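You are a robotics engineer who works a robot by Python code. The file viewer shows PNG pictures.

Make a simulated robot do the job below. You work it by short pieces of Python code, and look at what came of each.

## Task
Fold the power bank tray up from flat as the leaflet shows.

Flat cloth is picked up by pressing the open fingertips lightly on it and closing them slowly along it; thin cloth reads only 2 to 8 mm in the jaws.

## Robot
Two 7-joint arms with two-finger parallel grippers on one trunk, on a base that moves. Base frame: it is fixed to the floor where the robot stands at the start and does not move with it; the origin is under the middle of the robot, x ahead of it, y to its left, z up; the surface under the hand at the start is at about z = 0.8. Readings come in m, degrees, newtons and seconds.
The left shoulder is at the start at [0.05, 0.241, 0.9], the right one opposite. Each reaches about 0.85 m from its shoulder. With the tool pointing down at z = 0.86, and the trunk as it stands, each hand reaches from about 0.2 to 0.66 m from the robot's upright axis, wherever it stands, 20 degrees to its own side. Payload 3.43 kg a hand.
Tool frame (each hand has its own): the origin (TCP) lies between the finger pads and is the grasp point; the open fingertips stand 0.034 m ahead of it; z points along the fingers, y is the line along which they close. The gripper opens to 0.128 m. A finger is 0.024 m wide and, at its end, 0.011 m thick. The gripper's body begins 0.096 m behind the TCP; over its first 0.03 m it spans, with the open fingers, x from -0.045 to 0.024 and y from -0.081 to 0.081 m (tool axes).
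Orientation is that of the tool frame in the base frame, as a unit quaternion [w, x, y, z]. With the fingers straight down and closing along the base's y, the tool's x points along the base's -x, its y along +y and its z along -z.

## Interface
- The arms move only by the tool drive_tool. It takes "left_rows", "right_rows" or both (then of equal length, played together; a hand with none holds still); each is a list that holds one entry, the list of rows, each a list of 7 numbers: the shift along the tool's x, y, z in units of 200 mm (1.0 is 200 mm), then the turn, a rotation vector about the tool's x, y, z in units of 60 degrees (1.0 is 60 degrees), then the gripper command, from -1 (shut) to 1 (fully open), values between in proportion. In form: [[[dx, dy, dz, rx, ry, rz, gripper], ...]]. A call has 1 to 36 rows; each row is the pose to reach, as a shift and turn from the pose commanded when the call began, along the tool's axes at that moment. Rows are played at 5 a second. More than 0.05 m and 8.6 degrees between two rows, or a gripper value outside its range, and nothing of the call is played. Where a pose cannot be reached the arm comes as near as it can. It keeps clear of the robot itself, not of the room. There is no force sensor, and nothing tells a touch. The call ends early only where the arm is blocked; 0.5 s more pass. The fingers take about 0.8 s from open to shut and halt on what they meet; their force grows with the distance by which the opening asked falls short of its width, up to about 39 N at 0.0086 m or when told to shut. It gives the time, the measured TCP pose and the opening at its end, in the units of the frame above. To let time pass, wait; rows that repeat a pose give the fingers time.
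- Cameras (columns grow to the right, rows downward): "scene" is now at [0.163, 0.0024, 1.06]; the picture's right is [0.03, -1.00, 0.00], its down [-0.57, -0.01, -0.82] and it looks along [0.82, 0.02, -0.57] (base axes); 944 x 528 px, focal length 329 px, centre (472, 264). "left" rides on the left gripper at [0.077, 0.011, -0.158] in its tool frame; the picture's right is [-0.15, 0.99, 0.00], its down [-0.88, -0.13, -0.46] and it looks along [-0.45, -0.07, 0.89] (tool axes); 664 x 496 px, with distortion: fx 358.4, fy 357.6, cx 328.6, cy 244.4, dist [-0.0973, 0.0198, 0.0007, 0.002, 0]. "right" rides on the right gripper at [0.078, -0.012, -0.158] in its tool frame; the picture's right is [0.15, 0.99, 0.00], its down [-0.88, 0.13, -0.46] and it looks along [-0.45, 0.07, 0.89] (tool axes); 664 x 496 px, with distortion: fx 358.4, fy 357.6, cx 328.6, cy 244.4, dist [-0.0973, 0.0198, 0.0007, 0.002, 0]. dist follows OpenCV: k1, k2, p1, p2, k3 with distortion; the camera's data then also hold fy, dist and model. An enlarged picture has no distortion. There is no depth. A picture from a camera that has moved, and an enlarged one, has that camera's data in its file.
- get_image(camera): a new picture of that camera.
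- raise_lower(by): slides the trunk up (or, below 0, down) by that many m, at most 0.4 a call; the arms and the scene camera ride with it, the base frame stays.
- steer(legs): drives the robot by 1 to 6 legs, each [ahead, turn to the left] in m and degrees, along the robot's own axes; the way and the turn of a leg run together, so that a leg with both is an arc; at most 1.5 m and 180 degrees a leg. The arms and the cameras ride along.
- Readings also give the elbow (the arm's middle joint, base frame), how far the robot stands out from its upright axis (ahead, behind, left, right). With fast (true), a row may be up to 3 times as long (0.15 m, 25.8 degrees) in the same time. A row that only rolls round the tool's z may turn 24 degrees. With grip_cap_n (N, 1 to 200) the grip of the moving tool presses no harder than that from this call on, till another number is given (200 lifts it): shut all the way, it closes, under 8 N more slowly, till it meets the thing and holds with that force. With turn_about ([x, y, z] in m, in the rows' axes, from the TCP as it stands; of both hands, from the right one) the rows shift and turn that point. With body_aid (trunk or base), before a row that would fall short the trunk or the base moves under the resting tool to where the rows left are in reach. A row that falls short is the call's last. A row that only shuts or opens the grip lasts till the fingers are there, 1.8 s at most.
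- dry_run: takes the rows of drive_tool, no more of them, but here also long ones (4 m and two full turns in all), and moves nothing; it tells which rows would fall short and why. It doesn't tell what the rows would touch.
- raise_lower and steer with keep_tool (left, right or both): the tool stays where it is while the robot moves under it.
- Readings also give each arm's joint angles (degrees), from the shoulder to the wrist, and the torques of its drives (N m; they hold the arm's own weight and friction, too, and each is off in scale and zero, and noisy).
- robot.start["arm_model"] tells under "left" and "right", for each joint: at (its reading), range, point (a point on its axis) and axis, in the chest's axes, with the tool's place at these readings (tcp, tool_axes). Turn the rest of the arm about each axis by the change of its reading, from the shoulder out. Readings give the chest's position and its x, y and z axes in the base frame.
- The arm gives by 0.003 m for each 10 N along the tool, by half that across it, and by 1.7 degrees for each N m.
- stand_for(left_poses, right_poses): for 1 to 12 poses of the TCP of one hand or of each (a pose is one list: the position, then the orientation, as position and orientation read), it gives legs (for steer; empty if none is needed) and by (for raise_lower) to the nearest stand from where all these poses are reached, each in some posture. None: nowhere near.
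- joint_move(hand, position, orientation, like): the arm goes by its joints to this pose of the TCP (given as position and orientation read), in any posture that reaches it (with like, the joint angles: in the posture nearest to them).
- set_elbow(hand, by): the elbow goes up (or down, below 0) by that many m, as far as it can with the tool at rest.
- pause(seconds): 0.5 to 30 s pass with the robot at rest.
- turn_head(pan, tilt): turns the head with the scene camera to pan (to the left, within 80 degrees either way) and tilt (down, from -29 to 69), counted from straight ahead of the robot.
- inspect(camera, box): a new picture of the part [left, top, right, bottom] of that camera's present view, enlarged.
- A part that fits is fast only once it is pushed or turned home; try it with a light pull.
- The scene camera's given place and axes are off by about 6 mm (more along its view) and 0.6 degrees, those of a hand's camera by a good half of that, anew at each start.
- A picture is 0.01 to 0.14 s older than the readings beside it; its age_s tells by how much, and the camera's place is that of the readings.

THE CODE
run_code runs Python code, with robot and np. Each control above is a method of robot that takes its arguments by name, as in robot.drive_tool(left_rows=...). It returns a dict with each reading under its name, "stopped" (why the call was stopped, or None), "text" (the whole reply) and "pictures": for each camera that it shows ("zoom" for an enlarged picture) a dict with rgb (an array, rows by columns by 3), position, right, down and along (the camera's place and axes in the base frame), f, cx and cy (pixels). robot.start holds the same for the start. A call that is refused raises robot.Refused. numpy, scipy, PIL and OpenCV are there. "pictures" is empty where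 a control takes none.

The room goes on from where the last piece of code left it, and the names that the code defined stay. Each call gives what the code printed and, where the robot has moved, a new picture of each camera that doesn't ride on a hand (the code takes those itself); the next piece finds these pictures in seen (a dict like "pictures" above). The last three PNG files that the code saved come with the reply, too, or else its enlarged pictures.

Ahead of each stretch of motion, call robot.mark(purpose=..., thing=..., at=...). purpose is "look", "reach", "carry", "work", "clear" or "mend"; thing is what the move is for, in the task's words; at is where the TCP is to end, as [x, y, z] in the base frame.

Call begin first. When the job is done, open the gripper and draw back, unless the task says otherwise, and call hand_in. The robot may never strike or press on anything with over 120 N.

Request:
begin()

```text
The code runs in /workdir/runs/start0.
t: 0.0
left_position: [0.3642, 0.08, 1.0106]
left_orientation: [0.0, -0.001, 1.0, 0.0]
left_finger_gap: 0.1281
left_joint angles: [134.1, 19.9, -84.3, 79.4, -49.6, 114.9, -108.9]
left_joint torques: [11.22, 1.43, 4.17, -3.6, -0.07, -0.17, -0.08]
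left_elbow: [0.2635, 0.3275, 1.1106]
right_position: [0.4382, -0.2575, 1.0572]
right_orientation: [0.0, 0.0, 1.0, 0.0]
right_finger_gap: 0.1281
right_joint angles: [157.2, -16.8, 141.4, 57.7, 28.8, 110.9, 158.0]
right_joint torques: [10.56, 0.95, -3.71, -3.6, -0.03, -0.01, 0.05]
right_elbow: [0.1791, -0.1622, 1.1708]
trunk travel left (down, up): [-0.071, 0.33]
robot x, y, heading: [0.0038, -0.003, -0.3]
stands out: [0.483, 0.28, 0.392, 0.338]
chest position: [-0.0006, 0.0008, 0.9008]
chest axes: [[1.0, 0.0, 0.0], [0.0, 1.0, 0.0], [0.0, 0.0, 1.0]]
head pan, tilt: [1.5, 34.6]
at 0 s; pictures: scene
```

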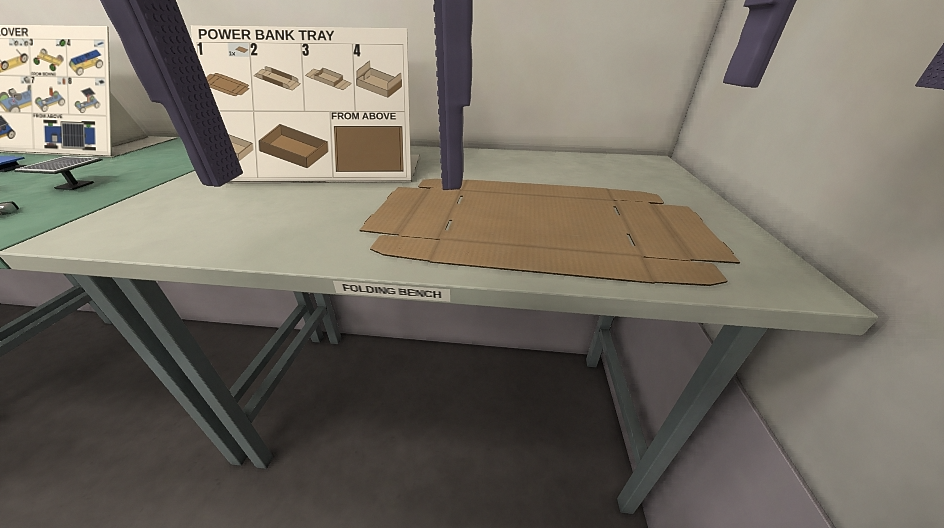

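```python
from PIL import Image
import json
print(robot.start.keys())
print(robot.start['text'] if 'text' in robot.start else '')
print(json.dumps(robot.start['arm_model'],indent=0,default=str)[:5000])
r=robot.inspect(camera='scene',box=[185,20,425,190])
Image.fromarray(r['pictures']['zoom']['rgb']).save('leaf.png')
print(r['text'])
r=robot.inspect(camera='scene',box=[345,150,765,310])
Image.fromarray(r['pictures']['zoom']['rgb']).save('blank.png')
print({k:v for k,v in r['pictures']['zoom'].items() if k!='rgb'}, r['pictures']['zoom']['rgb'].shape)
```

```text
dict_keys(['stopped', 'text', 't', 'left_position', 'left_orientation', 'left_finger_gap', 'left_joint angles', 'left_joint torques', 'left_elbow', 'right_position', 'right_orientation', 'right_finger_gap', 'right_joint angles', 'right_joint torques', 'right_elbow', 'trunk travel left (down, up)', 'robot x, y, heading', 'stands out', 'chest position', 'chest axes', 'head pan, tilt', 'pictures', 'arm_model'])
t: 0.0
left_position: [0.3642, 0.08, 1.0106]
left_orientation: [0.0, -0.001, 1.0, 0.0]
left_finger_gap: 0.1281
left_joint angles: [134.1, 19.9, -84.3, 79.4, -49.6, 114.9, -108.9]
left_joint torques: [11.22, 1.43, 4.17, -3.6, -0.07, -0.17, -0.08]
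left_elbow: [0.2635, 0.3275, 1.1106]
right_position: [0.4382, -0.2575, 1.0572]
right_orientation: [0.0, 0.0, 1.0, 0.0]
right_finger_gap: 0.1281
right_joint angles: [157.2, -16.8, 141.4, 57.7, 28.8, 110.9, 158.0]
right_joint torques: [10.56, 0.95, -3.71, -3.6, -0.03, -0.01, 0.05]
right_elbow: [0.1791, -0.1622, 1.1708]
trunk travel left (down, up): [-0.071, 0.33]
robot x, y, heading: [0.0038, -0.003, -0.3]
stands out: [0.483, 0.28, 0.392, 0.338]
chest position: [-0.0006, 0.0008, 0.9008]
chest axes: [[1.0, 0.0, 0.0], [0.0, 1.0, 0.0], [0.0, 0.0, 1.0]]
head pan, tilt: [1.5, 34.6]
{
"left": {
"at": [
134.1,
19.87,
-84.34,
79.38,
-49.61,
114.86,
-108.93
],
"range": [
[
-66.0,
170.0
],
[
-23.0,
147.0
],
[
-147.0,
147.0
],
[
2.0,
144.0
],
[
-164.0,
164.0
],
[
-115.0,
115.0
],
[
-172.0,
172.0
]
],
"point": [
[
0.05,
0.1768,
0.0
],
[
0.05,
0.2412,
0.0
],
[
0.1128,
0.2728,
0.0609
],
[
0.2628,
0.3278,
0.209
],
[
0.3039,
0.2556,
0.2612
],
[
0.3642,
0.0808,
0.3472
],
[
0.3642,
0.0807,
0.2922
]
],
"axis": [
[
0.0,
-1.0,
0.0
],
[
-0.6959,
0.0,
0.7181
],
[
-0.6753,
-0.3399,
-0.6545
],
[
0.7166,
-0.0927,
-0.6913
],
[
-0.2957,
0.8572,
-0.4215
],
[
0.9455,
0.3257,
-0.001
],
[
0.0005,
0.0015,
1.0
]
],
"slides": [
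false,
false,
false,
false,
false,
false,
false
],
"tcp": [
0.3641,
0.0804,
0.1112
],
"tool_axes": [
[
-1.0,
-0.0013,
0.0005
],
[
-0.0013,
1.0,
-0.0015
],
[
-0.0005,
-0.0015,
-1.0
]
]
},
"right": {
"at": [
157.24,
-16.82,
141.39,
57.73,
28.78,
110.88,
157.96
],
"range": [
[
-66.0,
170.0
],
[
-23.0,
147.0
],
[
-147.0,
147.0
],
[
2.0,
144.0
],
[
-164.0,
164.0
],
[
-115.0,
115.0
],
[
-172.0,
172.0
]
],
"point": [
[
0.05,
-0.1767,
0.0
],
[
0.05,
-0.2411,
0.0
],
[
0.0844,
-0.2142,
0.0821
],
[
0.1806,
-0.1634,
0.2709
],
[
0.2615,
-0.1858,
0.3215
],
[
0.4382,
-0.2573,
0.3943
],
[
0.4382,
-0.2573,
0.3393
]
],
"axis": [
[
0.0,
-1.0,
0.0
],
[
0.9222,
0.0,
-0.3868
],
[
0.3703,
0.2893,
0.8827
],
[
0.488,
0.748,
-0.4498
],
[
0.866,
-0.3506,
0.3565
],
[
0.3753,
0.9269,
-0.0001
],
[
0.0,
-0.0001,
-1.0
]
],
"slides": [
false,
false,
false,
false,
false,
false,
false
],
"tcp": [
0.4382,
-0.2573,
0.1583
],
"tool_axes": [
[
-1.0,
0.0,
0.0
],
[
0.0,
1.0,
-0.0001
],
[
0.0,
-0.0001,
-1.0
]
]
}
}
3.11 times; it has an f, cx and cy of its own
{'position': array([0.163 , 0.0024, 1.06  ]), 'right': array([ 0.0258, -0.9997,  0.    ]), 'down': array([-0.5682, -0.0147, -0.8228]), 'along': array([ 0.8225,  0.0213, -0.5684]), 'f': 739.9, 'cx': 285.4, 'cy': 340.4, 'age_s': 0.048} (528, 944, 3)
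at 0 s; pictures: leaf.png, blank.png
```

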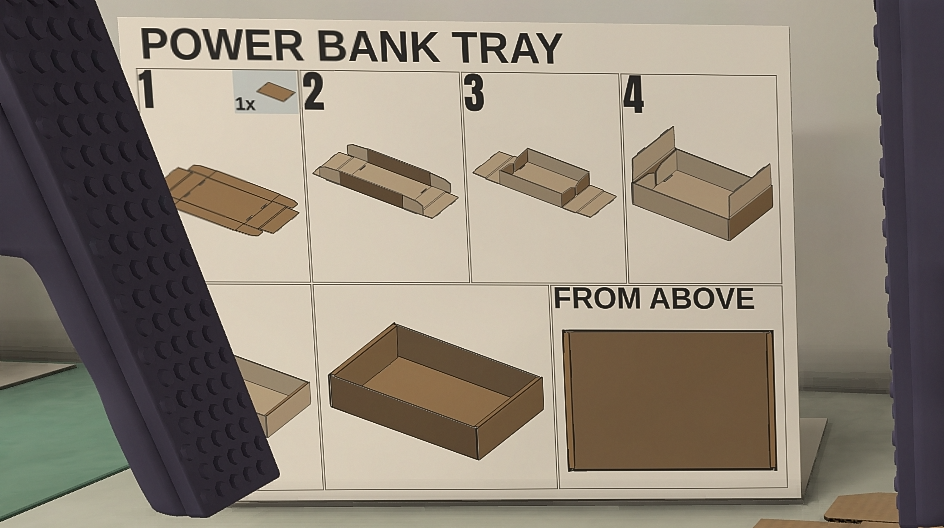

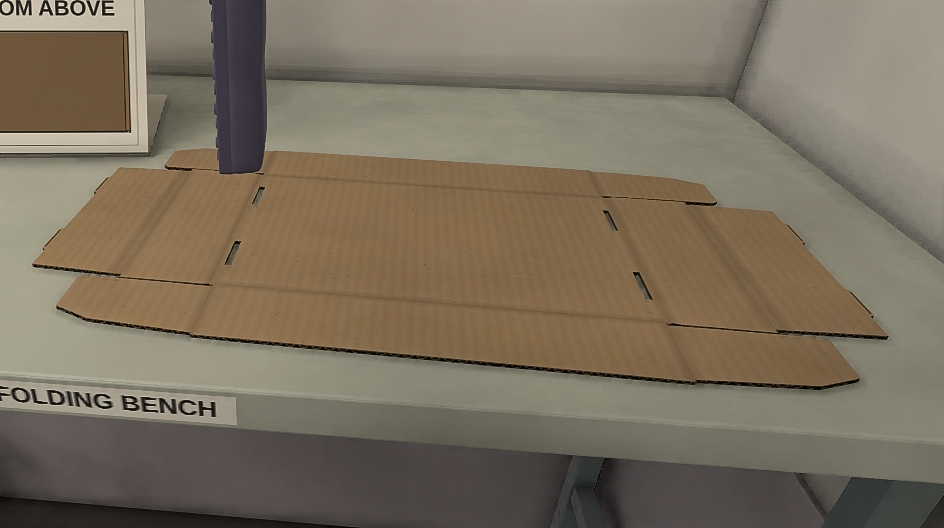

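```python
r=robot.inspect(camera='scene',box=[245,45,345,110])
Image.fromarray(r['pictures']['zoom']['rgb']).save('leaf23.png')
r=robot.inspect(camera='scene',box=[335,45,415,110])
Image.fromarray(r['pictures']['zoom']['rgb']).save('leaf4.png')
l=robot.get_image(camera='left'); rr=robot.get_image(camera='right')
L0=l['pictures']['left']; R0=rr['pictures']['right']
Image.fromarray(np.hstack([L0['rgb'],R0['rgb']])).save('hands.png')
for p in (L0,R0): print({k:v for k,v in p.items() if k!='rgb'})
```

```text
{'position': array([0.2873, 0.0918, 1.1703]), 'right': array([ 0.1466,  0.9892, -0.0021]), 'down': array([ 0.8812, -0.1297,  0.4545]), 'along': array([ 0.4493, -0.0685, -0.8908]), 'f': 358.4, 'cx': 328.6, 'cy': 244.4, 'fy': 357.6, 'dist': array([-0.0973,  0.0198,  0.0007,  0.002 ,  0.    ]), 'model': 'radial', 'age_s': 0.046}
{'position': array([ 0.3619, -0.2697,  1.2172]), 'right': array([-1.477e-01,  9.890e-01,  1.000e-04]), 'down': array([0.8808, 0.1315, 0.4549]), 'along': array([ 0.4499,  0.0673, -0.8905]), 'f': 358.4, 'cx': 328.6, 'cy': 244.4, 'fy': 357.6, 'dist': array([-0.0973,  0.0198,  0.0007,  0.002 ,  0.    ]), 'model': 'radial', 'age_s': 0.023}
at 0 s; pictures: leaf23.png, leaf4.png, hands.png
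```

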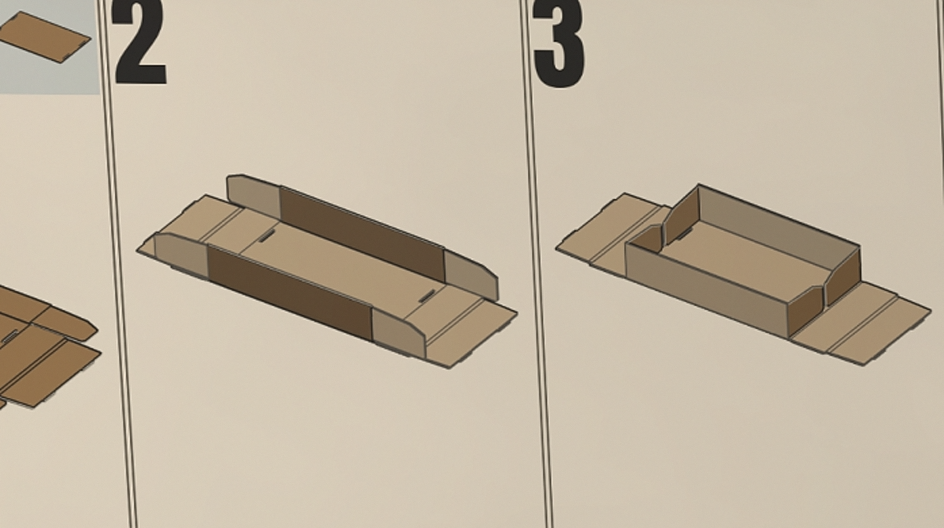

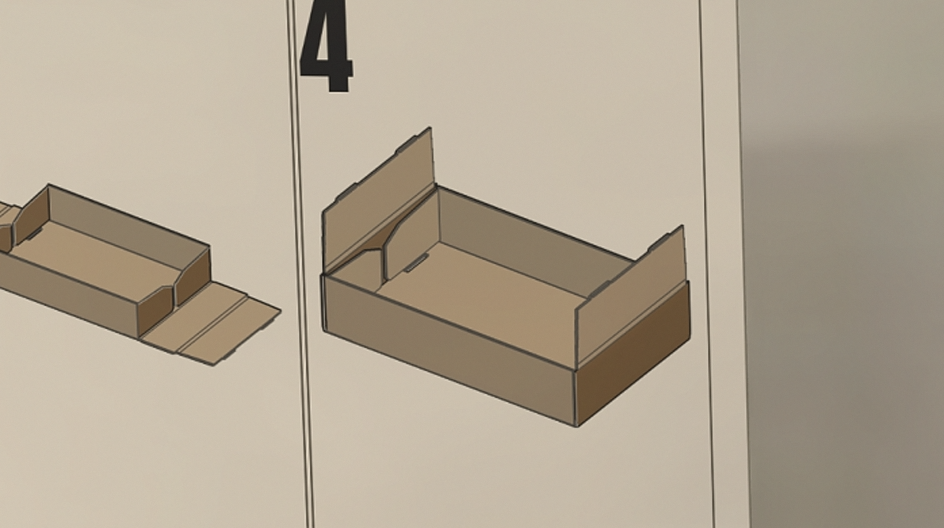

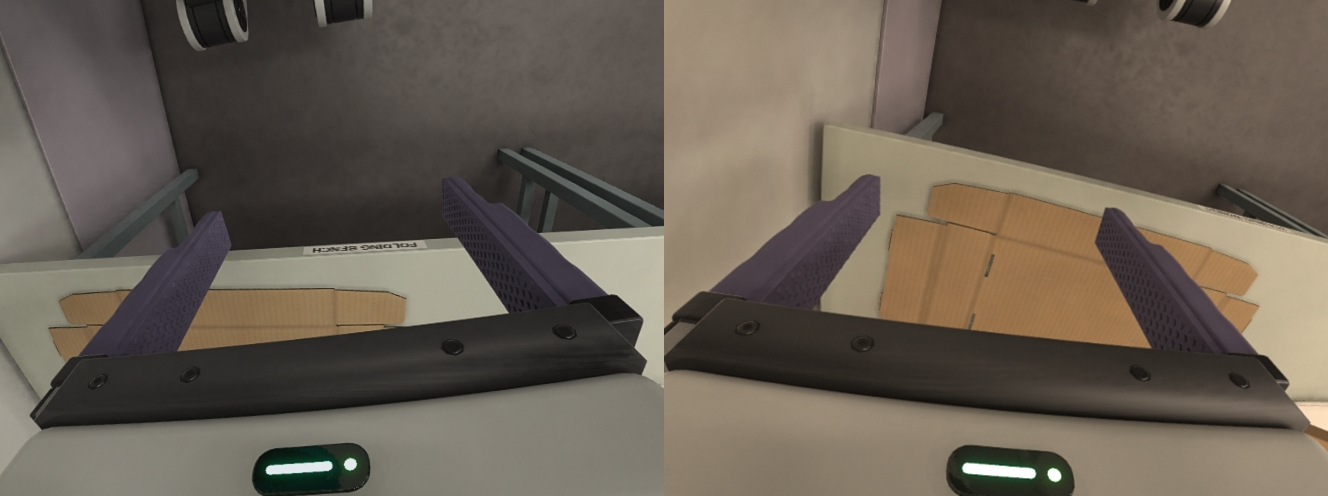

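```python
import cv2
def ray(p,u,v):
    if 'dist' in p and p.get('dist') is not None:
        K=np.array([[p['f'],0,p['cx']],[0,p.get('fy',p['f']),p['cy']],[0,0,1]])
        x,y=cv2.undistortPoints(np.array([[[u,v]]],float),K,np.array(p['dist'],float))[0,0]
    else:
        x,y=(u-p['cx'])/p['f'],(v-p['cy'])/p['f']
    d=np.array(p['along'])+x*np.array(p['right'])+y*np.array(p['down'])
    return np.array(p['position']),d/np.linalg.norm(d)
def onz(p,u,v,z):
    o,d=ray(p,u,v); return o+d*(z-o[2])/d[2]
def proj(p,X):
    X=np.asarray(X,float); D=X-np.array(p['position'])
    zc=D@np.array(p['along']); x=D@np.array(p['right'])/zc; y=D@np.array(p['down'])/zc
    if 'dist' in p and p.get('dist') is not None:
        k1,k2,p1,p2,k3=p['dist']; r2=x*x+y*y; c=1+k1*r2+k2*r2*r2+k3*r2**3
        x,y=x*c+2*p1*x*y+p2*(r2+2*x*x), y*c+p1*(r2+2*y*y)+2*p2*x*y
    return np.stack([x*p['f']+p['cx'],y*p.get('fy',p['f'])+p['cy']],-1)
def tri(*obs):
    A=np.zeros((3,3));b=np.zeros(3);rs=[]
    for p,u,v in obs:
        o,d=ray(p,u,v);M=np.eye(3)-np.outer(d,d);A+=M;b+=M@o;rs.append((o,M))
    X=np.linalg.solve(A,b)
    return X,[round(float(np.linalg.norm(M@(X-o))),4) for o,M in rs]
def top(p,z,x0,x1,y0,y1,s=2000,grid=0.05):
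    # picture up = +x, left = +y
    xs=x1-np.arange(int((x1-x0)*s))/s; ys=y1-np.arange(int((y1-y0)*s))/s
    X=np.stack(np.broadcast_arrays(xs[:,None],ys[None,:],z),-1)
    uv=proj(p,X).astype(np.float32)
    im=cv2.remap(p['rgb'],uv[...,0],uv[...,1],cv2.INTER_CUBIC).copy()
    if grid:
        for x in np.arange(np.ceil(x0/grid)*grid,x1,grid):
            r=int(round((x1-x)*s)); cv2.line(im,(0,r),(12,r),(255,0,0),1); cv2.putText(im,'%.2f'%x,(14,r+4),0,0.4,(255,0,0),1)
        for y in np.arange(np.ceil(y0/grid)*grid,y1,grid):
            c=int(round((y1-y)*s)); cv2.line(im,(c,0),(c,12),(255,0,0),1); cv2.putText(im,'%.2f'%y,(c-15,24),0,0.4,(255,0,0),1)
    return im
def save(im,n): Image.fromarray(im).save(n)
def zoom(cam,box): return robot.inspect(camera=cam,box=box)['pictures']['zoom']
ZS=zoom('scene',[345,150,765,310])
ZR=zoom('right',[200,160,610,360]); ZL=zoom('left',[30,230,430,380])
save(ZR['rgb'],'zr.png'); save(ZL['rgb'],'zl.png')
save(top(ZS,0.8,0.38,0.78,-0.45,0.25,s=1800),'top.png')
```

```text
at 0 s; pictures: zr.png, zl.png, top.png
```

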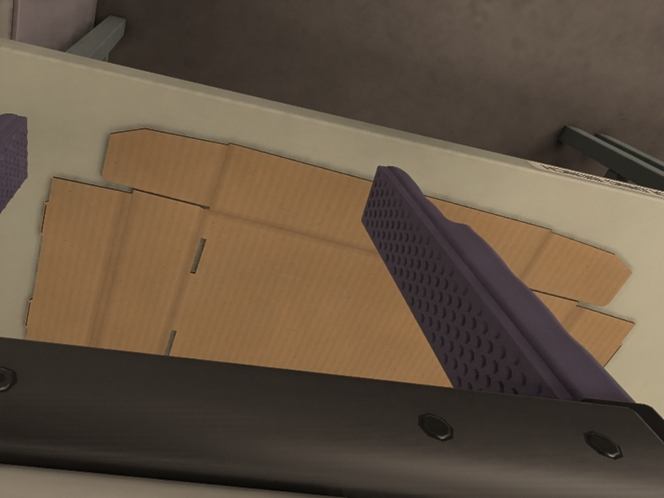

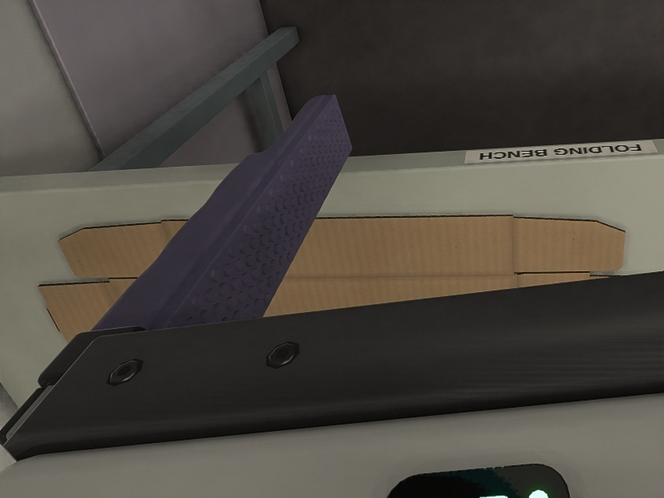

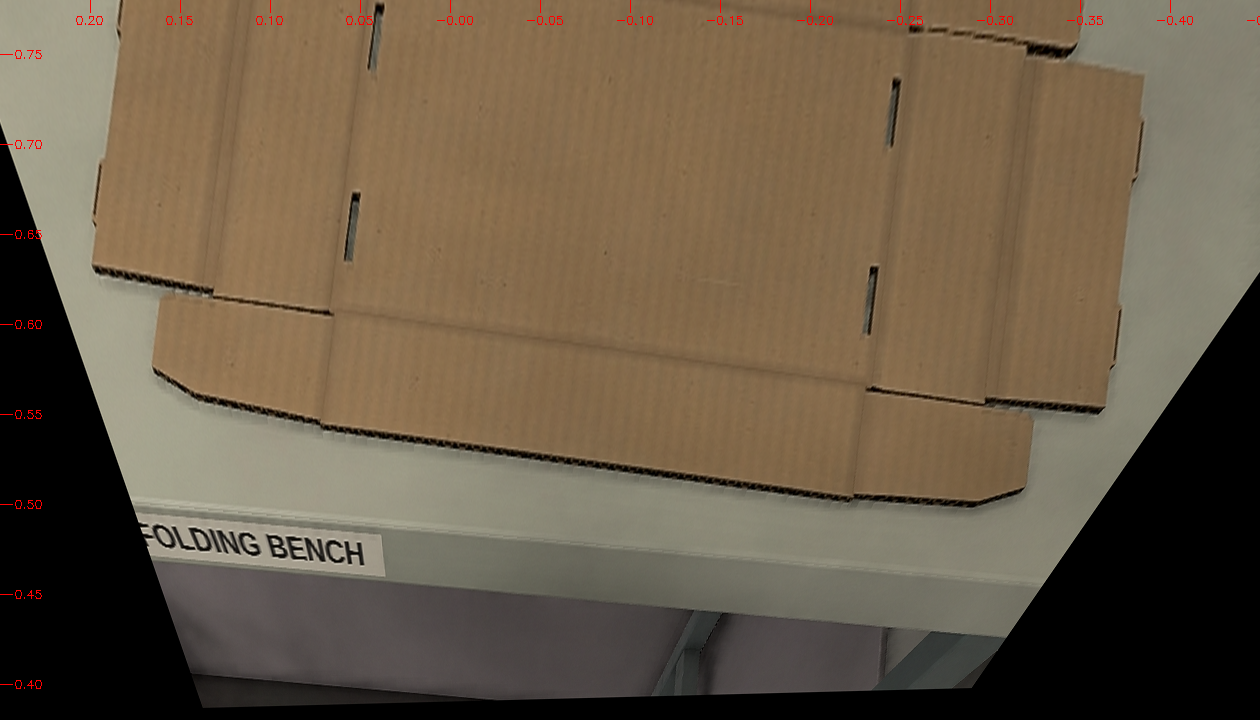

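```python
np.set_printoptions(precision=4,suppress=True,linewidth=150)
F={'A':[(ZS,887,337),(ZR,51,177),(ZL,38,284)],'B':[(ZS,33,265),(ZR,634,321)],'C':[(ZS,695,381),(ZR,229,144),(ZL,162,220)],
'D':[(ZS,191,334),(ZR,551,229),(ZL,513,215)],'E':[(ZS,668,324),(ZR,209,208)],'F':[(ZS,212,285),(ZL,515,273)]}
for k,o in F.items():
    print(k,tri(*o), 'hands only', tri(*o[1:]) if len(o)==3 else '')
    for z in (0.8,):
        print('    ',[onz(*a,z)[:2] for a in o])
S0=robot.get_image(camera='scene')['pictures']['scene']
save(top(S0,0.8,0.35,1.15,-0.6,0.7,s=1000,grid=0.1),'top.png')
Z1=zoom('scene',[350,170,510,270]);Z2=zoom('scene',[590,180,750,290])
save(Z1['rgb'],'z1.png');save(Z2['rgb'],'z2.png')
```

```text
A (array([ 0.5538, -0.3657,  0.7939]), [0.0044, 0.0032, 0.0042]) hands only (array([ 0.5566, -0.3703,  0.7846]), [0.0007, 0.0007])
     [array([ 0.5526, -0.3621]), array([ 0.549 , -0.3668]), array([ 0.5466, -0.3519])]
B (array([0.6207, 0.1888, 0.7984]), [0.0084, 0.0084]) hands only 
     [array([0.6307, 0.1976]), array([0.6145, 0.1751])]
C (array([ 0.5034, -0.2252,  0.796 ]), [0.0039, 0.0033, 0.0027]) hands only (array([ 0.5042, -0.2269,  0.7898]), [0.0009, 0.0009])
     [array([ 0.5044, -0.2234]), array([ 0.4999, -0.2282]), array([ 0.4993, -0.2184])]
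D (array([0.5363, 0.0636, 0.8004]), [0.008, 0.0059, 0.0023]) hands only (array([0.5372, 0.0609, 0.7955]), [0.0012, 0.0012])
     [array([0.5448, 0.0714]), array([0.5341, 0.0566]), array([0.5355, 0.0615])]
E (array([ 0.5602, -0.2329,  0.8   ]), [0.0032, 0.0032]) hands only 
     [array([ 0.564 , -0.2317]), array([ 0.5576, -0.2353])]
F (array([0.5781, 0.0588, 0.8174]), [0.0023, 0.0023]) hands only 
     [array([0.6055, 0.0648]), array([0.594, 0.055])]
at 0 s; pictures: top.png, z1.png, z2.png
```

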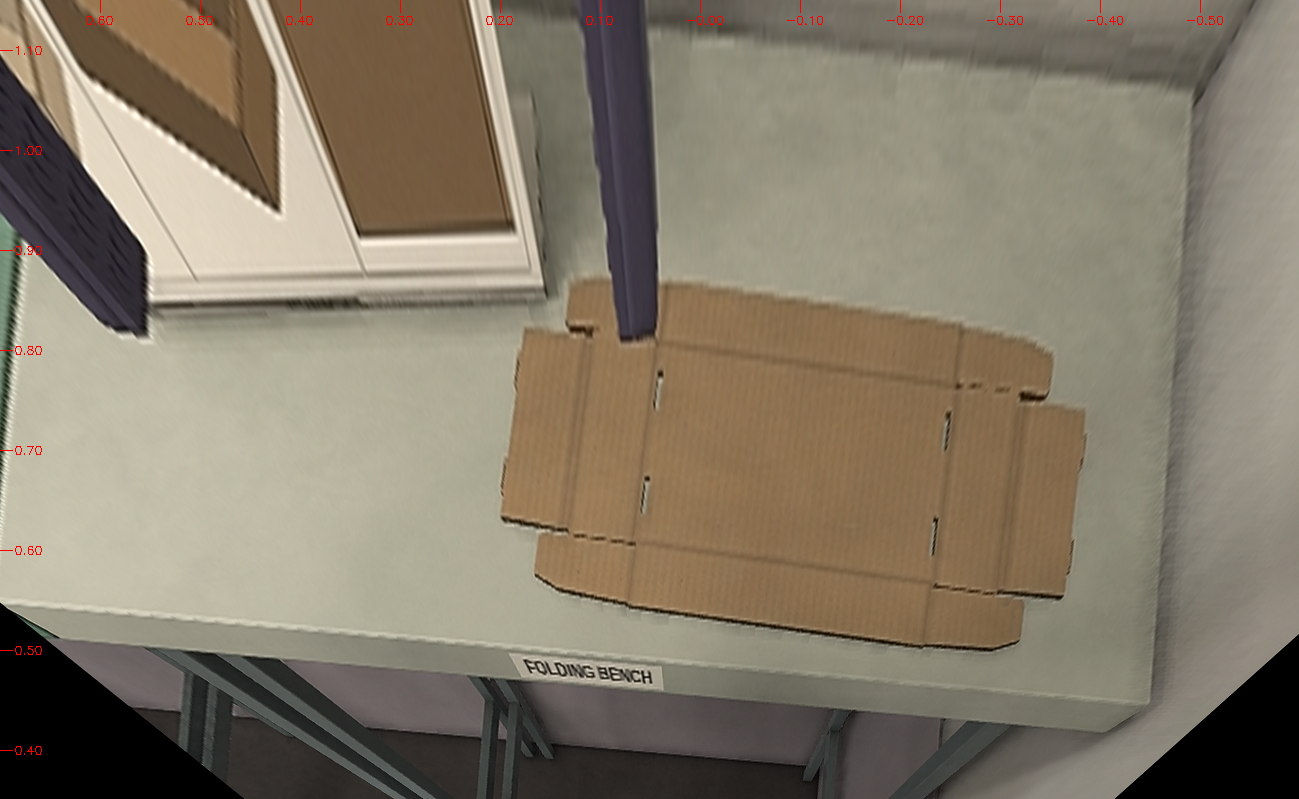

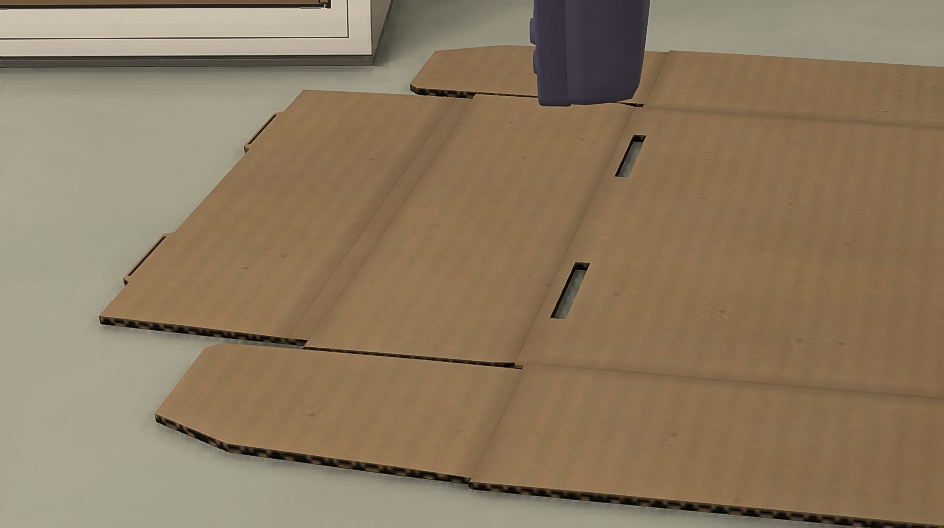

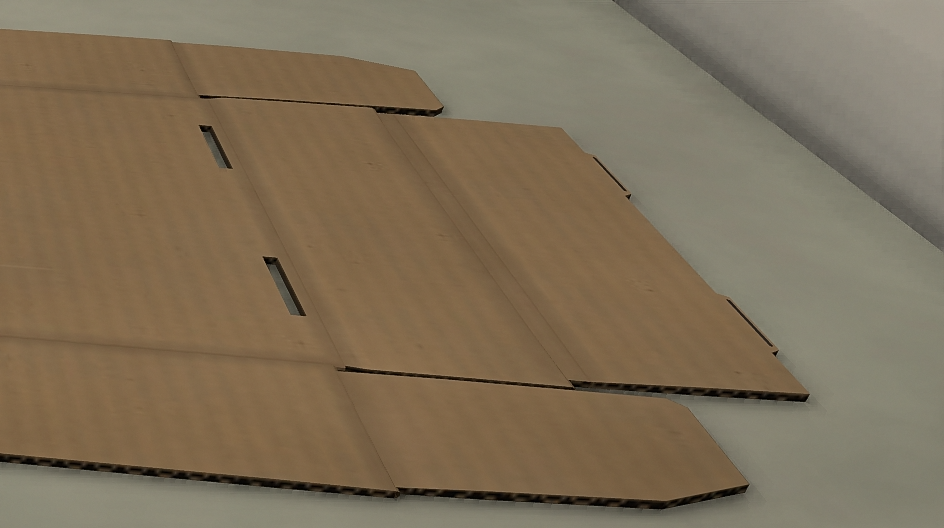

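```python
import time
# floor features
for n,(u,v) in dict(rleg=(628,512),rleg_back=(594,366),lleg=(258,467),lleg2=(236,463),wallfloor1=(645,528),wallfloor2=(603,368)).items():
    print(n,onz(S0,u,v,0.0))
for n,(u,v) in dict(bench_fr=(878,317),bench_br=(672,155),bench_fl=(0,254),leaf_br=(410,180),leaf_bl=(232,180)).items():
    print(n,onz(S0,u,v,0.8))
print('wheels', [onz(L0,u,v,0.04) for u,v in [(183,45),(247,40),(317,22),(370,17)]],[onz(R0,u,v,0.04) for u,v in [(497,12),(558,22),(400,3)]])
print('wall/floor L',onz(L0,165,140,0),onz(L0,143,0,0),'R',onz(R0,262,105,0),onz(R0,282,0,0))
print('bench corner R',onz(R0,160,125,0.8),onz(R0,158,200,0.8),onz(R0,664,235,0.8), 'L',onz(L0,0,265,0.8),onz(L0,664,231,0.8))
a=zoom('scene',[400,100,510,200]); b=zoom('scene',[160,110,290,200]); c=zoom('scene',[700,0,944,130])
save(a['rgb'],'f1.png');save(b['rgb'],'f2.png');save(c['rgb'],'f3.png')
FA,FB,FC=a,b,c
```

```text
rleg [ 0.5258 -0.4111  0.    ]
rleg_back [ 1.0076 -0.453   0.    ]
lleg [0.6117 0.6548 0.    ]
lleg2 [0.621  0.7275 0.    ]
wallfloor1 [ 0.4913 -0.4428  0.    ]
wallfloor2 [ 0.999  -0.4854  0.    ]
bench_fr [ 0.446 -0.448  0.8  ]
bench_br [ 1.0646 -0.5082  0.8   ]
bench_fl [0.5471 0.6986 0.8   ]
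leaf_br [0.8612 0.1571 0.8   ]
leaf_bl [0.8511 0.5492 0.8   ]
wheels [array([ 0.1601, -0.3146,  0.04  ]), array([ 0.1806, -0.1287,  0.04  ]), array([0.1671, 0.0739, 0.04  ]), array([0.1759, 0.2204, 0.04  ])] [array([0.1347, 0.1883, 0.04  ]), array([0.1237, 0.379 , 0.04  ]), array([ 0.1626, -0.0953,  0.04  ])]
wall/floor L [ 0.4178 -0.4735  0.    ] [ 0.0174 -0.4116  0.    ] R [ 0.5069 -0.466   0.    ] [ 0.1995 -0.433   0.    ]
bench corner R [ 0.4483 -0.4532  0.8   ] [ 0.5421 -0.4602  0.8   ] [0.4889 0.2203 0.8   ] L [ 0.441  -0.3671  0.8   ] [0.5151 0.4716 0.8   ]
at 0 s; pictures: f1.png, f2.png, f3.png
```

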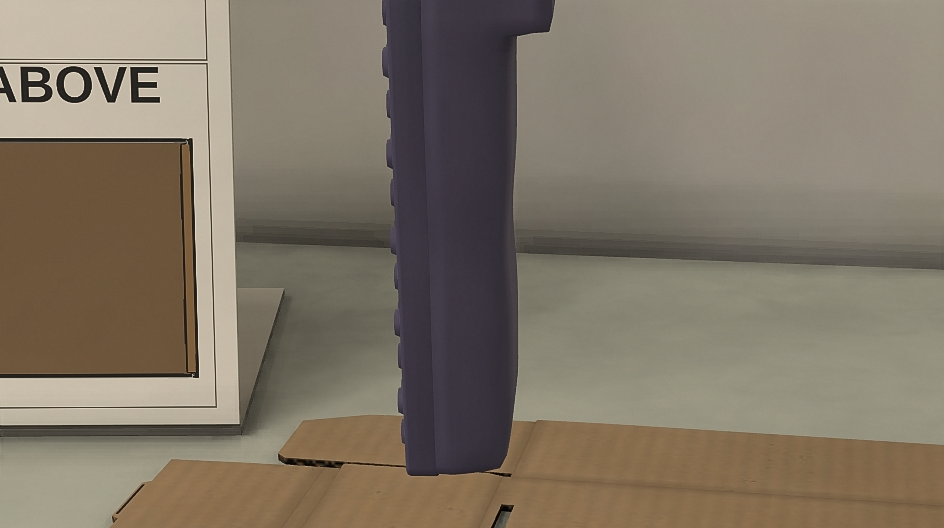

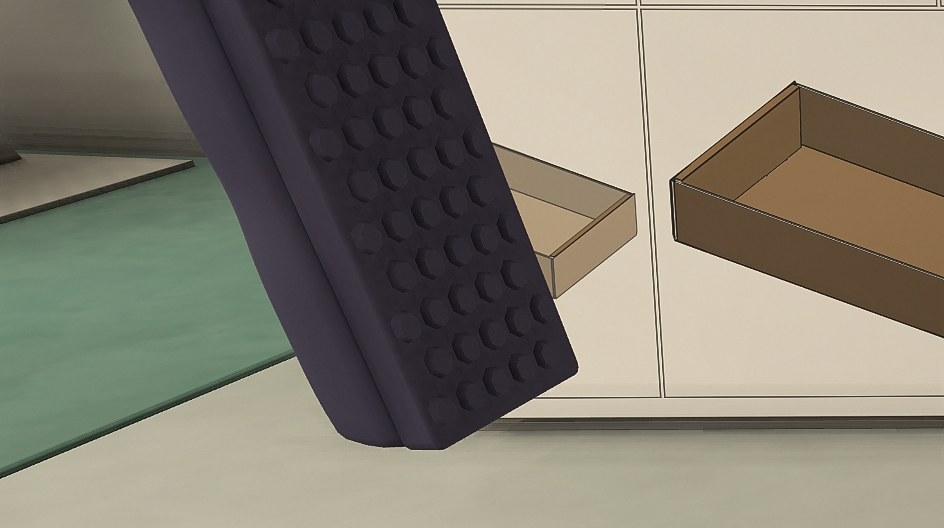

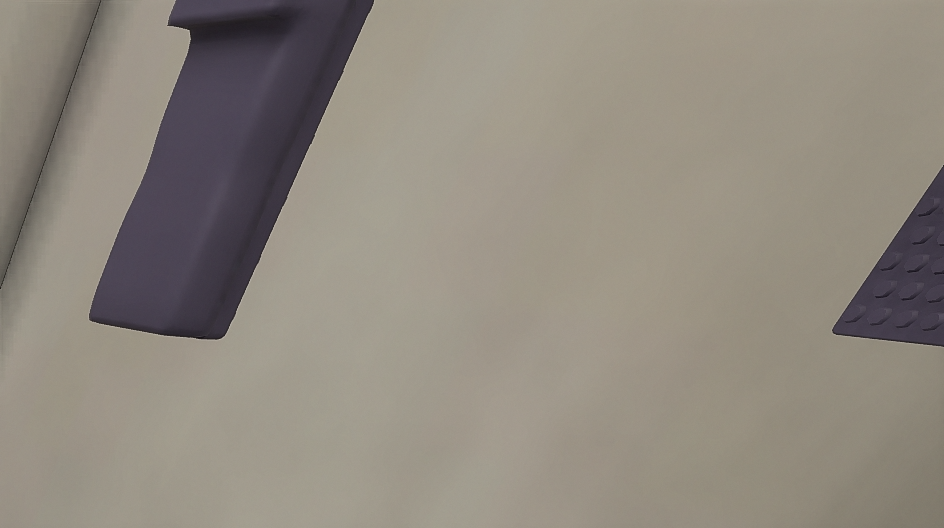

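```python
from scipy.spatial.transform import Rotation as Rot, Slerp
from scipy.optimize import least_squares
AM=robot.start['arm_model']
def fk(h,q):
    m=AM[h]; R=np.eye(3); t=np.zeros(3); pts=[]
    for i in range(7):
        p=np.array(m['point'][i]); a=np.array(m['axis'][i]); a=a/np.linalg.norm(a)
        pts.append(R@p+t)
        Ri=Rot.from_rotvec(a*np.radians(q[i]-m['at'][i])).as_matrix()
        t=t+R@(p-Ri@p); R=R@Ri
    return R@np.array(m['tcp'])+t, R@np.array(m['tool_axes']).T, np.array(pts)
def swivel(pts):
    s,e,w=pts[1],pts[3],pts[5]; n=(w-s)/np.linalg.norm(w-s)
    up=np.array([0,0,1.])-n*n[2]; up/=np.linalg.norm(up); side=np.cross(up,n)*np.sign(s[1])
    return np.degrees(np.arctan2((e-s)@side,(e-s)@up))  # 0 up, 90 outward, 180 down
def ik(h,P,R,sw,q0):
    lo,hi=np.array(AM[h]['range']).T
    def f(q):
        p,r,pts=fk(h,q)
        return np.r_[(p-P)*10,Rot.from_matrix(r@R.T).as_rotvec(),np.radians((swivel(pts)-sw+180)%360-180)*0.3]
    s=least_squares(f,np.clip(q0,lo+.1,hi-.1),bounds=(lo,hi),xtol=1e-6)
    return s.x,np.linalg.norm(s.fun)
def Rz(a): return Rot.from_euler('z',a,degrees=True).as_matrix()
def Rx(a): return Rot.from_euler('x',a,degrees=True).as_matrix()
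def Ry(a): return Rot.from_euler('y',a,degrees=True).as_matrix()
DOWN=np.diag([-1.,1,-1])
for h in ('left','right'): print(h,swivel(fk(h,AM[h]['at'])[2]))
for zs in (1.05,1.13,1.2):
  print('shoulder z',zs)
  for h,name,P,R in [('left','near',(0.26,0.05,0.82),DOWN),('left','far',(0.59,0.05,0.834),DOWN),('left','end',(0.42,0.24,0.834),DOWN),('left','top',(0.42,0.15,0.97),DOWN),
                   ('right','grab',(0.47,-0.2,0.836),Rx(20)@Rz(90)@DOWN),('right','hold',(0.42,-0.04,0.836),Rx(20)@Rz(90)@DOWN),('right','end',(0.42,-0.24,0.834),DOWN)]:
    out=[];q=np.array(AM[h]['at'])
    lo,hi=np.array(AM[h]['range']).T
    for sw in (0,30,60,90,120,150):
        q,e=ik(h,np.array(P)-[0,0,zs],R,sw,q)
        out.append('%d:%s'%(sw,'%d'%np.min(np.minimum(q-lo,hi-q)) if e<0.005 else '-'))
    print('  ',h,name,out)
save(zoom('left',[150,0,400,120])['rgb'],'base.png')
```

```text
left 75.914601908042
right -39.85935292952619
shoulder z 1.05
   left near ['0:6', '30:11', '60:11', '90:11', '120:-', '150:-']
   left far ['0:-', '30:2', '60:24', '90:23', '120:11', '150:2']
   left end ['0:-', '30:-', '60:11', '90:23', '120:-', '150:-']
   left top ['0:-', '30:0', '60:28', '90:11', '120:-', '150:-']
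   right grab ['0:-', '30:-', '60:-', '90:-', '120:-', '150:-']
   right hold ['0:-', '30:-', '60:-', '90:-', '120:-', '150:-']
   right end ['0:-', '30:-', '60:-', '90:-', '120:-', '150:-']
shoulder z 1.13
   left near ['0:-', '30:10', '60:13', '90:13', '120:4', '150:-']
   left far ['0:-', '30:0', '60:23', '90:26', '120:18', '150:10']
   left end ['0:-', '30:-', '60:12', '90:29', '120:5', '150:-']
   left top ['0:-', '30:-', '60:24', '90:18', '120:-', '150:-']
   right grab ['0:-', '30:-', '60:-', '90:-', '120:-', '150:-']
   right hold ['0:-', '30:-', '60:-', '90:-', '120:-', '150:-']
   right end ['0:-', '30:-', '60:-', '90:-', '120:-', '150:-']
shoulder z 1.2
   left near ['0:-', '30:2', '60:17', '90:19', '120:13', '150:-']
   left far ['0:-', '30:-', '60:20', '90:23', '120:21', '150:13']
   left end ['0:-', '30:-', '60:13', '90:35', '120:13', '150:-']
   left top ['0:-', '30:-', '60:22', '90:24', '120:0', '150:-']
   right grab ['0:-', '30:-', '60:-', '90:-', '120:-', '150:-']
   right hold ['0:-', '30:-', '60:-', '90:-', '120:-', '150:-']
   right end ['0:-', '30:-', '60:-', '90:-', '120:-', '150:-']
at 0 s; pictures: base.png
```

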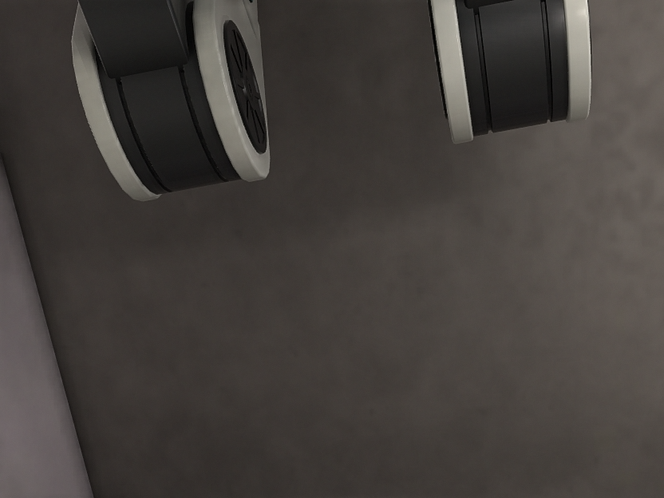

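```python
rng=np.random.default_rng(0)
def ikall(h,P,R,sw,n=12):
    lo,hi=np.array(AM[h]['range']).T; sols=[]
    for k in range(n):
        q,e=ik(h,P,R,sw,rng.uniform(lo,hi))
        if e<0.005 and not any(np.abs(q-s).max()<3 for s in sols): sols.append(q)
    return sols
for zs in (1.15,):
  for h,name,P,R in [('right','grab',(0.47,-0.2,0.836),Rx(20)@Rz(90)@DOWN),('right','hold',(0.42,-0.04,0.836),Rx(20)@Rz(90)@DOWN),('right','end',(0.42,-0.24,0.834),DOWN),('left','end',(0.42,0.24,0.834),DOWN)]:
    print(h,name,R[:,2],R[:,0])
    for sw in (-40,0,30,60,90,120,150):
        print('   ',sw,[np.round(s).astype(int).tolist() for s in ikall(h,np.array(P)-[0,0,zs],R,sw,8)])
```

```text
right grab [ 0.      0.342  -0.9397] [-0.     -0.9397 -0.342 ]
    -40 []
    0 []
    30 []
    60 [[108, 45, -133, 98, -60, 47, 123]]
    90 [[76, 53, -88, 98, 96, -68, -49]]
    120 [[45, 44, -44, 98, 76, -91, -50], [45, 44, -44, 98, -104, 91, 130]]
    150 [[32, 25, -16, 98, -125, 112, 120], [32, 25, -16, 98, 55, -112, -60]]
right hold [ 0.      0.342  -0.9397] [-0.     -0.9397 -0.342 ]
    -40 []
    0 []
    30 []
    60 [[105, 26, -127, 106, -75, 39, 158], [105, 26, -127, 106, 105, -39, -22]]
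    90 [[80, 34, -95, 106, 86, -63, -19], [80, 34, -95, 106, -94, 63, 161]]
    120 [[53, 29, -62, 106, 69, -87, -25], [53, 29, -62, 106, -111, 87, 155]]
    150 [[34, 14, -36, 106, 50, -108, -37]]
right end [ 0.  0. -1.] [-1.  0.  0.]
    -40 []
    0 []
    30 []
    60 [[113, 45, -135, 111, 96, -58, 58], [113, 45, -135, 111, -84, 58, -122]]
    90 [[78, 54, -90, 111, 80, -83, 58], [78, 54, -90, 111, -100, 83, -122]]
    120 [[43, 45, -46, 111, -118, 107, -131], [43, 45, -45, 111, 62, -107, 49]]
    150 []
left end [ 0.  0. -1.] [-1.  0.  0.]
    -40 []
    0 []
    30 []
    60 [[113, 44, -135, 111, 96, -58, 58]]
    90 [[78, 54, -90, 111, 80, -83, 58], [78, 54, -90, 111, -100, 83, -122]]
    120 [[43, 45, -45, 111, 62, -107, 49], [43, 45, -46, 111, -118, 107, -131]]
    150 []
at 0 s; pictures: none, as the robot has not moved
```

```python
def simlegs(legs,p=(0.0038,-0.003,-0.3)):
    x,y,th=p; th=np.radians(th)
    for d,a in legs:
        a=np.radians(a); ch=d*np.sinc(a/2/np.pi)
        x+=ch*np.cos(th+a/2); y+=ch*np.sin(th+a/2); th+=a
        print(round(x,3),round(y,3),round(np.degrees(th),1))
simlegs([[0.06,56],[0.14,0],[0.07,-60.5]])
zs=1.15
q0=np.array(AM['right']['at'])
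for Pt in [(0.49,-0.27,0.95),(0.49,-0.27,1.05)]:
  P=np.array(Pt)-[0,0,zs]
  for sw in (70,100,130):
    for q1 in ikall('right',P,Rx(15)@Rz(90)@DOWN,sw,10):
        p0=fk('right',q0)[0]; dev=0; ymin=0; zmax=-9; xmax=0
        for s in np.linspace(0,1,21):
            p,R,pts=fk('right',q0+(q1-q0)*s)
            t=np.clip((p-p0)@(P-p0)/((P-p0)@(P-p0)),0,1); dev=max(dev,np.linalg.norm(p-p0-t*(P-p0)))
            ymin=min(ymin,p[1],pts[:,1].min()); zmax=max(zmax,p[2]); xmax=max(xmax,p[0])
        print(Pt,sw,np.round(q1),'dev %.2f ymin %.2f zmax %.2f xmax %.2f'%(dev,ymin,zmax,xmax))
# leaflet lean: right edge top (408,28) should lie at the same y as bottom
o,d=ray(S0,408,28); print('leaflet top right',o+d*(0.157-o[1])/d[1])
o,d=ray(S0,191,26); print('leaflet top left',o+d*(0.549-o[1])/d[1])
```

```text
0.055 0.024 55.7
0.134 0.139 55.7
0.194 0.168 -4.8
(0.49, -0.27, 0.95) 70 [ 118.   52. -125.   93.  120.  -70.  -60.] dev 0.74 ymin -0.74 zmax 0.69 xmax 0.60
(0.49, -0.27, 0.95) 70 [ 118.   52. -125.   93.  -60.   70.  120.] dev 0.59 ymin -0.58 zmax 0.40 xmax 0.51
(0.49, -0.27, 0.95) 70 [-62. 128.  55.  93. -60.  70. 120.] dev 0.65 ymin -0.75 zmax 0.34 xmax 0.52
(0.49, -0.27, 0.95) 100 [ 82.  56. -74.  93. -82.  91. 127.] dev 0.49 ymin -0.57 zmax 0.39 xmax 0.51
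(0.49, -0.27, 0.95) 100 [ 82.  56. -74.  93.  98. -91. -53.] dev 0.66 ymin -0.80 zmax 0.63 xmax 0.61
(0.49, -0.27, 0.95) 130 [  56.   43.  -32.   93. -103.  113.  126.] dev 0.40 ymin -0.58 zmax 0.32 xmax 0.51
(0.49, -0.27, 0.95) 130 [  56.   43.  -32.   93.   77. -113.  -54.] dev 0.59 ymin -0.81 zmax 0.50 xmax 0.63
(0.49, -0.27, 1.05) 70 [ 131.   49. -126.   88.  128.  -81.  -61.] dev 0.77 ymin -0.74 zmax 0.70 xmax 0.57
(0.49, -0.27, 1.05) 70 [-49. 131.  54.  88. 128. -81. -61.] dev 0.90 ymin -0.92 zmax 0.50 xmax 0.56
(0.49, -0.27, 1.05) 70 [-49. 131.  54.  88. -52.  80. 119.] dev 0.65 ymin -0.75 zmax 0.35 xmax 0.49
(0.49, -0.27, 1.05) 100 [ 98.  54. -79.  88. -73.  99. 128.] dev 0.51 ymin -0.56 zmax 0.38 xmax 0.49
leaflet top right [1.0002 0.157  1.0747]
leaflet top left [0.9109 0.549  1.0763]
at 0 s; pictures: none, as the robot has not moved
```

```python
def camR(p): return np.array([p['right'],p['down'],p['along']]).T
def fix(p,c):
    R=camR(p); U,_,Vt=np.linalg.svd(R); R=U@Vt
    q=dict(p); q['position']=np.array(p['position'])+R@np.array(c[:3])
    R=R@Rot.from_rotvec(np.radians(c[3:6])).as_matrix(); q['right'],q['down'],q['along']=R.T
    return q
tips=[(FA,(409,474),(0.3522,0.016,0.9766)),(FB,(443,450),(0.3522,0.144,0.9766)),(FB,(579,372),(0.3762,0.144,0.9766)),(FC,(224,338),(0.4262,-0.1935,1.0232)),(FC,(833,332),(0.4502,-0.3215,1.0232))]
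for p,uv,X in tips: print(proj(p,X),uv)
names=list(F)
camof={id(ZS):0,id(ZL):1,id(ZR):2}
def res(x):
    C=x[:18].reshape(3,6); z=x[18]; XY=x[19:].reshape(-1,2); r=[]
    for p,uv,X in tips:
        d=np.linalg.norm(np.array(X)-p['position']); r+=list((proj(fix(p,C[0]),X)-uv)/p['f']*d/0.0007)
    for k,xy in zip(names,XY):
        for p,u,v in F[k]:
            r+=list((proj(fix(p,C[camof[id(p)]]),[*xy,z])-(u,v))/1.5)
    r+=list(C[0,:3]/0.005)+list(C[0,3:]/0.5)+list(C[1:,:3].ravel()/0.003)+list(C[1:,3:].ravel()/0.4)
    return np.array(r)
x0=np.r_[np.zeros(18),0.8,np.ravel([onz(*F[k][0],0.8)[:2] for k in names])]
s=least_squares(res,x0,x_scale='jac'); CC=s.x[:18].reshape(3,6); print(CC,s.x[18],s.x[19:].reshape(-1,2)); print(np.round(s.fun,1))
print('sd',np.sqrt(np.diag(np.linalg.inv(s.jac.T@s.jac)))[:19])
```

```text
[487.3038 531.8101] (409, 474)
[640.0946 519.5677] (443, 450)
[757.3905 436.4984] (579, 372)
[224.3422 385.8609] (224, 338)
[803.4784 369.2471] (833, 332)
[[ 0.0083  0.0027  0.0136 -0.1082  0.4783 -0.3004]
 [-0.0013  0.0006 -0.0021 -0.157  -0.4452 -0.1151]
 [ 0.0001  0.0005  0.0023 -0.1396  0.0516  0.204 ]] 0.8001274541681118 [[ 0.5503 -0.3644]
 [ 0.6181  0.176 ]
 [ 0.5017 -0.2274]
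 [ 0.5374  0.0567]
 [ 0.5591 -0.2353]
 [ 0.5962  0.05  ]]
[-2.7  0.8 -0.   0.2  1.4 -0.7  2.4  0.3 -1.1 -0.4  0.5 -0.4  0.9  0.2 -0.2  0.1  0.1  0.1  0.1  0.2 -0.2  0.  -0.1 -0.1 -0.2  0.1 -0.1  0.4 -0.3
  0.2  0.1  0.  -0.5  0.1 -0.6 -0.3  0.1 -0.1  0.1 -0.1  1.7  0.5  2.7 -0.2  1.  -0.6 -0.4  0.2 -0.7  0.   0.2  0.8 -0.4 -1.1 -0.3 -0.3  0.1  0.5]
sd [0.0008 0.0012 0.0007 0.3341 0.1245 0.0732 0.0022 0.0024 0.0021 0.3035 0.239  0.2285 0.0027 0.0024 0.0021 0.3165 0.2621 0.2329 0.0029]
at 0 s; pictures: none, as the robot has not moved
```

```python
def brief(r):
    for k in ('stopped','t','left_position','left_orientation','left_finger_gap','left_joint angles','left_elbow','right_position','right_orientation','right_finger_gap','right_joint angles','right_elbow','robot x, y, heading','stands out','chest position','head pan, tilt'):
        if k in r: print(k,r[k])
robot.mark(purpose='reach',thing='power bank tray (flat blank)',at=[0.67,-0.13,0.84])
r=robot.raise_lower(by=0.25); print(r['text'])
r=robot.steer(legs=[[0.06,56],[0.145,0],[0.07,-60.5]]); print(r['text'])
r=robot.turn_head(pan=-6,tilt=60); brief(r)
```

```text
t: 3.6
left_position: [0.3633, 0.0801, 1.2615]
left_orientation: [0.0, -0.001, 1.0, 0.0]
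left_finger_gap: 0.1281
left_joint angles: [134.4, 19.7, -84.4, 78.9, -49.4, 115.1, -109.1]
left_joint torques: [11.91, 1.29, 4.24, -3.94, -0.02, -0.03, -0.1]
left_elbow: [0.2604, 0.3281, 1.3575]
right_position: [0.438, -0.2571, 1.3085]
right_orientation: [0.0, 0.0, 1.0, 0.0]
right_finger_gap: 0.1281
right_joint angles: [157.1, -16.5, 141.3, 56.9, 28.8, 111.5, 158.2]
right_joint torques: [10.25, 1.09, -3.95, -3.73, -0.02, 0.05, 0.11]
right_elbow: [0.1796, -0.1641, 1.42]
trunk travel left (down, up): [-0.321, 0.08]
robot x, y, heading: [0.0038, -0.003, -0.3]
stands out: [0.483, 0.28, 0.391, 0.339]
chest position: [-0.0001, -0.0002, 1.146]
chest axes: [[1.0, 0.0, -0.0001], [0.0, 1.0, 0.0002], [0.0001, -0.0002, 1.0]]
head pan, tilt: [1.5, 34.6]
t: 10.3
left_position: [0.5519, 0.2499, 1.2615]
left_orientation: [0.0, 0.012, 1.0, -0.001]
left_finger_gap: 0.1281
left_joint angles: [134.3, 19.7, -84.3, 78.8, -49.5, 115.2, -109.1]
left_joint torques: [11.13, 1.87, 4.27, -3.48, -0.05, -0.27, -0.03]
left_elbow: [0.4575, 0.4992, 1.3616]
right_position: [0.6174, -0.0906, 1.3083]
right_orientation: [0.001, 0.013, 1.0, 0.0]
right_finger_gap: 0.1281
right_joint angles: [157.0, -16.7, 141.1, 56.9, 29.0, 111.5, 158.1]
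right_joint torques: [10.38, 0.86, -3.9, -3.5, -0.02, -0.04, -0.01]
right_elbow: [0.3607, 0.0097, 1.4202]
trunk travel left (down, up): [-0.319, 0.082]
robot x, y, heading: [0.1842, 0.1812, -1.4]
stands out: [0.483, 0.28, 0.391, 0.338]
chest position: [0.1858, 0.1792, 1.1475]
chest axes: [[0.9997, -0.0253, 0.0], [0.0253, 0.9997, 0.0001], [0.0, -0.0001, 1.0]]
head pan, tilt: [1.5, 34.6]
stopped None
t 11.6
left_position [0.5521, 0.2498, 1.2615]
left_orientation [0.0, 0.012, 1.0, -0.001]
left_finger_gap 0.1281
left_joint angles [134.3, 19.7, -84.3, 78.8, -49.5, 115.2, -109.1]
left_elbow [0.4575, 0.4992, 1.3616]
right_position [0.6174, -0.0907, 1.3082]
right_orientation [0.001, 0.013, 1.0, 0.0]
right_finger_gap 0.1281
right_joint angles [157.0, -16.6, 141.1, 56.9, 29.0, 111.5, 158.0]
right_elbow [0.3607, 0.0097, 1.4202]
robot x, y, heading [0.1843, 0.1812, -1.4]
stands out [0.483, 0.28, 0.391, 0.338]
chest position [0.1859, 0.1793, 1.1475]
head pan, tilt [-6.0, 60.0]
at 12 s; pictures: scene
```

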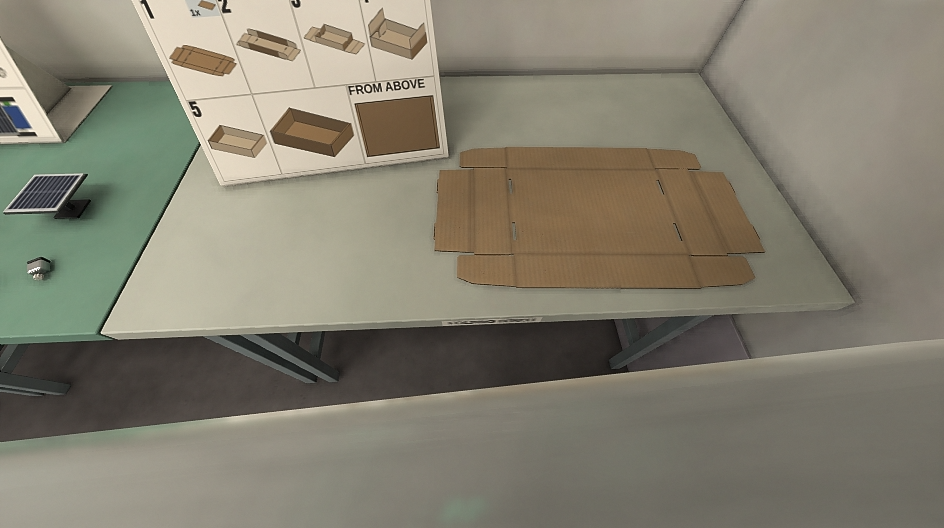

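```python
S1=seen['scene']; print({k:v for k,v in S1.items() if k!='rgb'})
ZS1=zoom('scene',[420,125,780,330])
save(ZS1['rgb'],'zs1.png')
T=top(fix(ZS1,CC[0]),0.8,0.44,0.90,-0.42,0.24,s=2000); save(T,'top.png')
save(zoom('scene',[160,0,450,190])['rgb'],'leaf.png')
```

```text
{'position': array([0.3244, 0.1673, 1.2706]), 'right': array([-0.1303, -0.9915,  0.    ]), 'down': array([-0.8589,  0.1129, -0.4996]), 'along': array([ 0.4953, -0.0651, -0.8663]), 'f': 329.2, 'cx': 472.0, 'cy': 264.0, 'age_s': 0.02}
at 12 s; pictures: zs1.png, top.png, leaf.png
```

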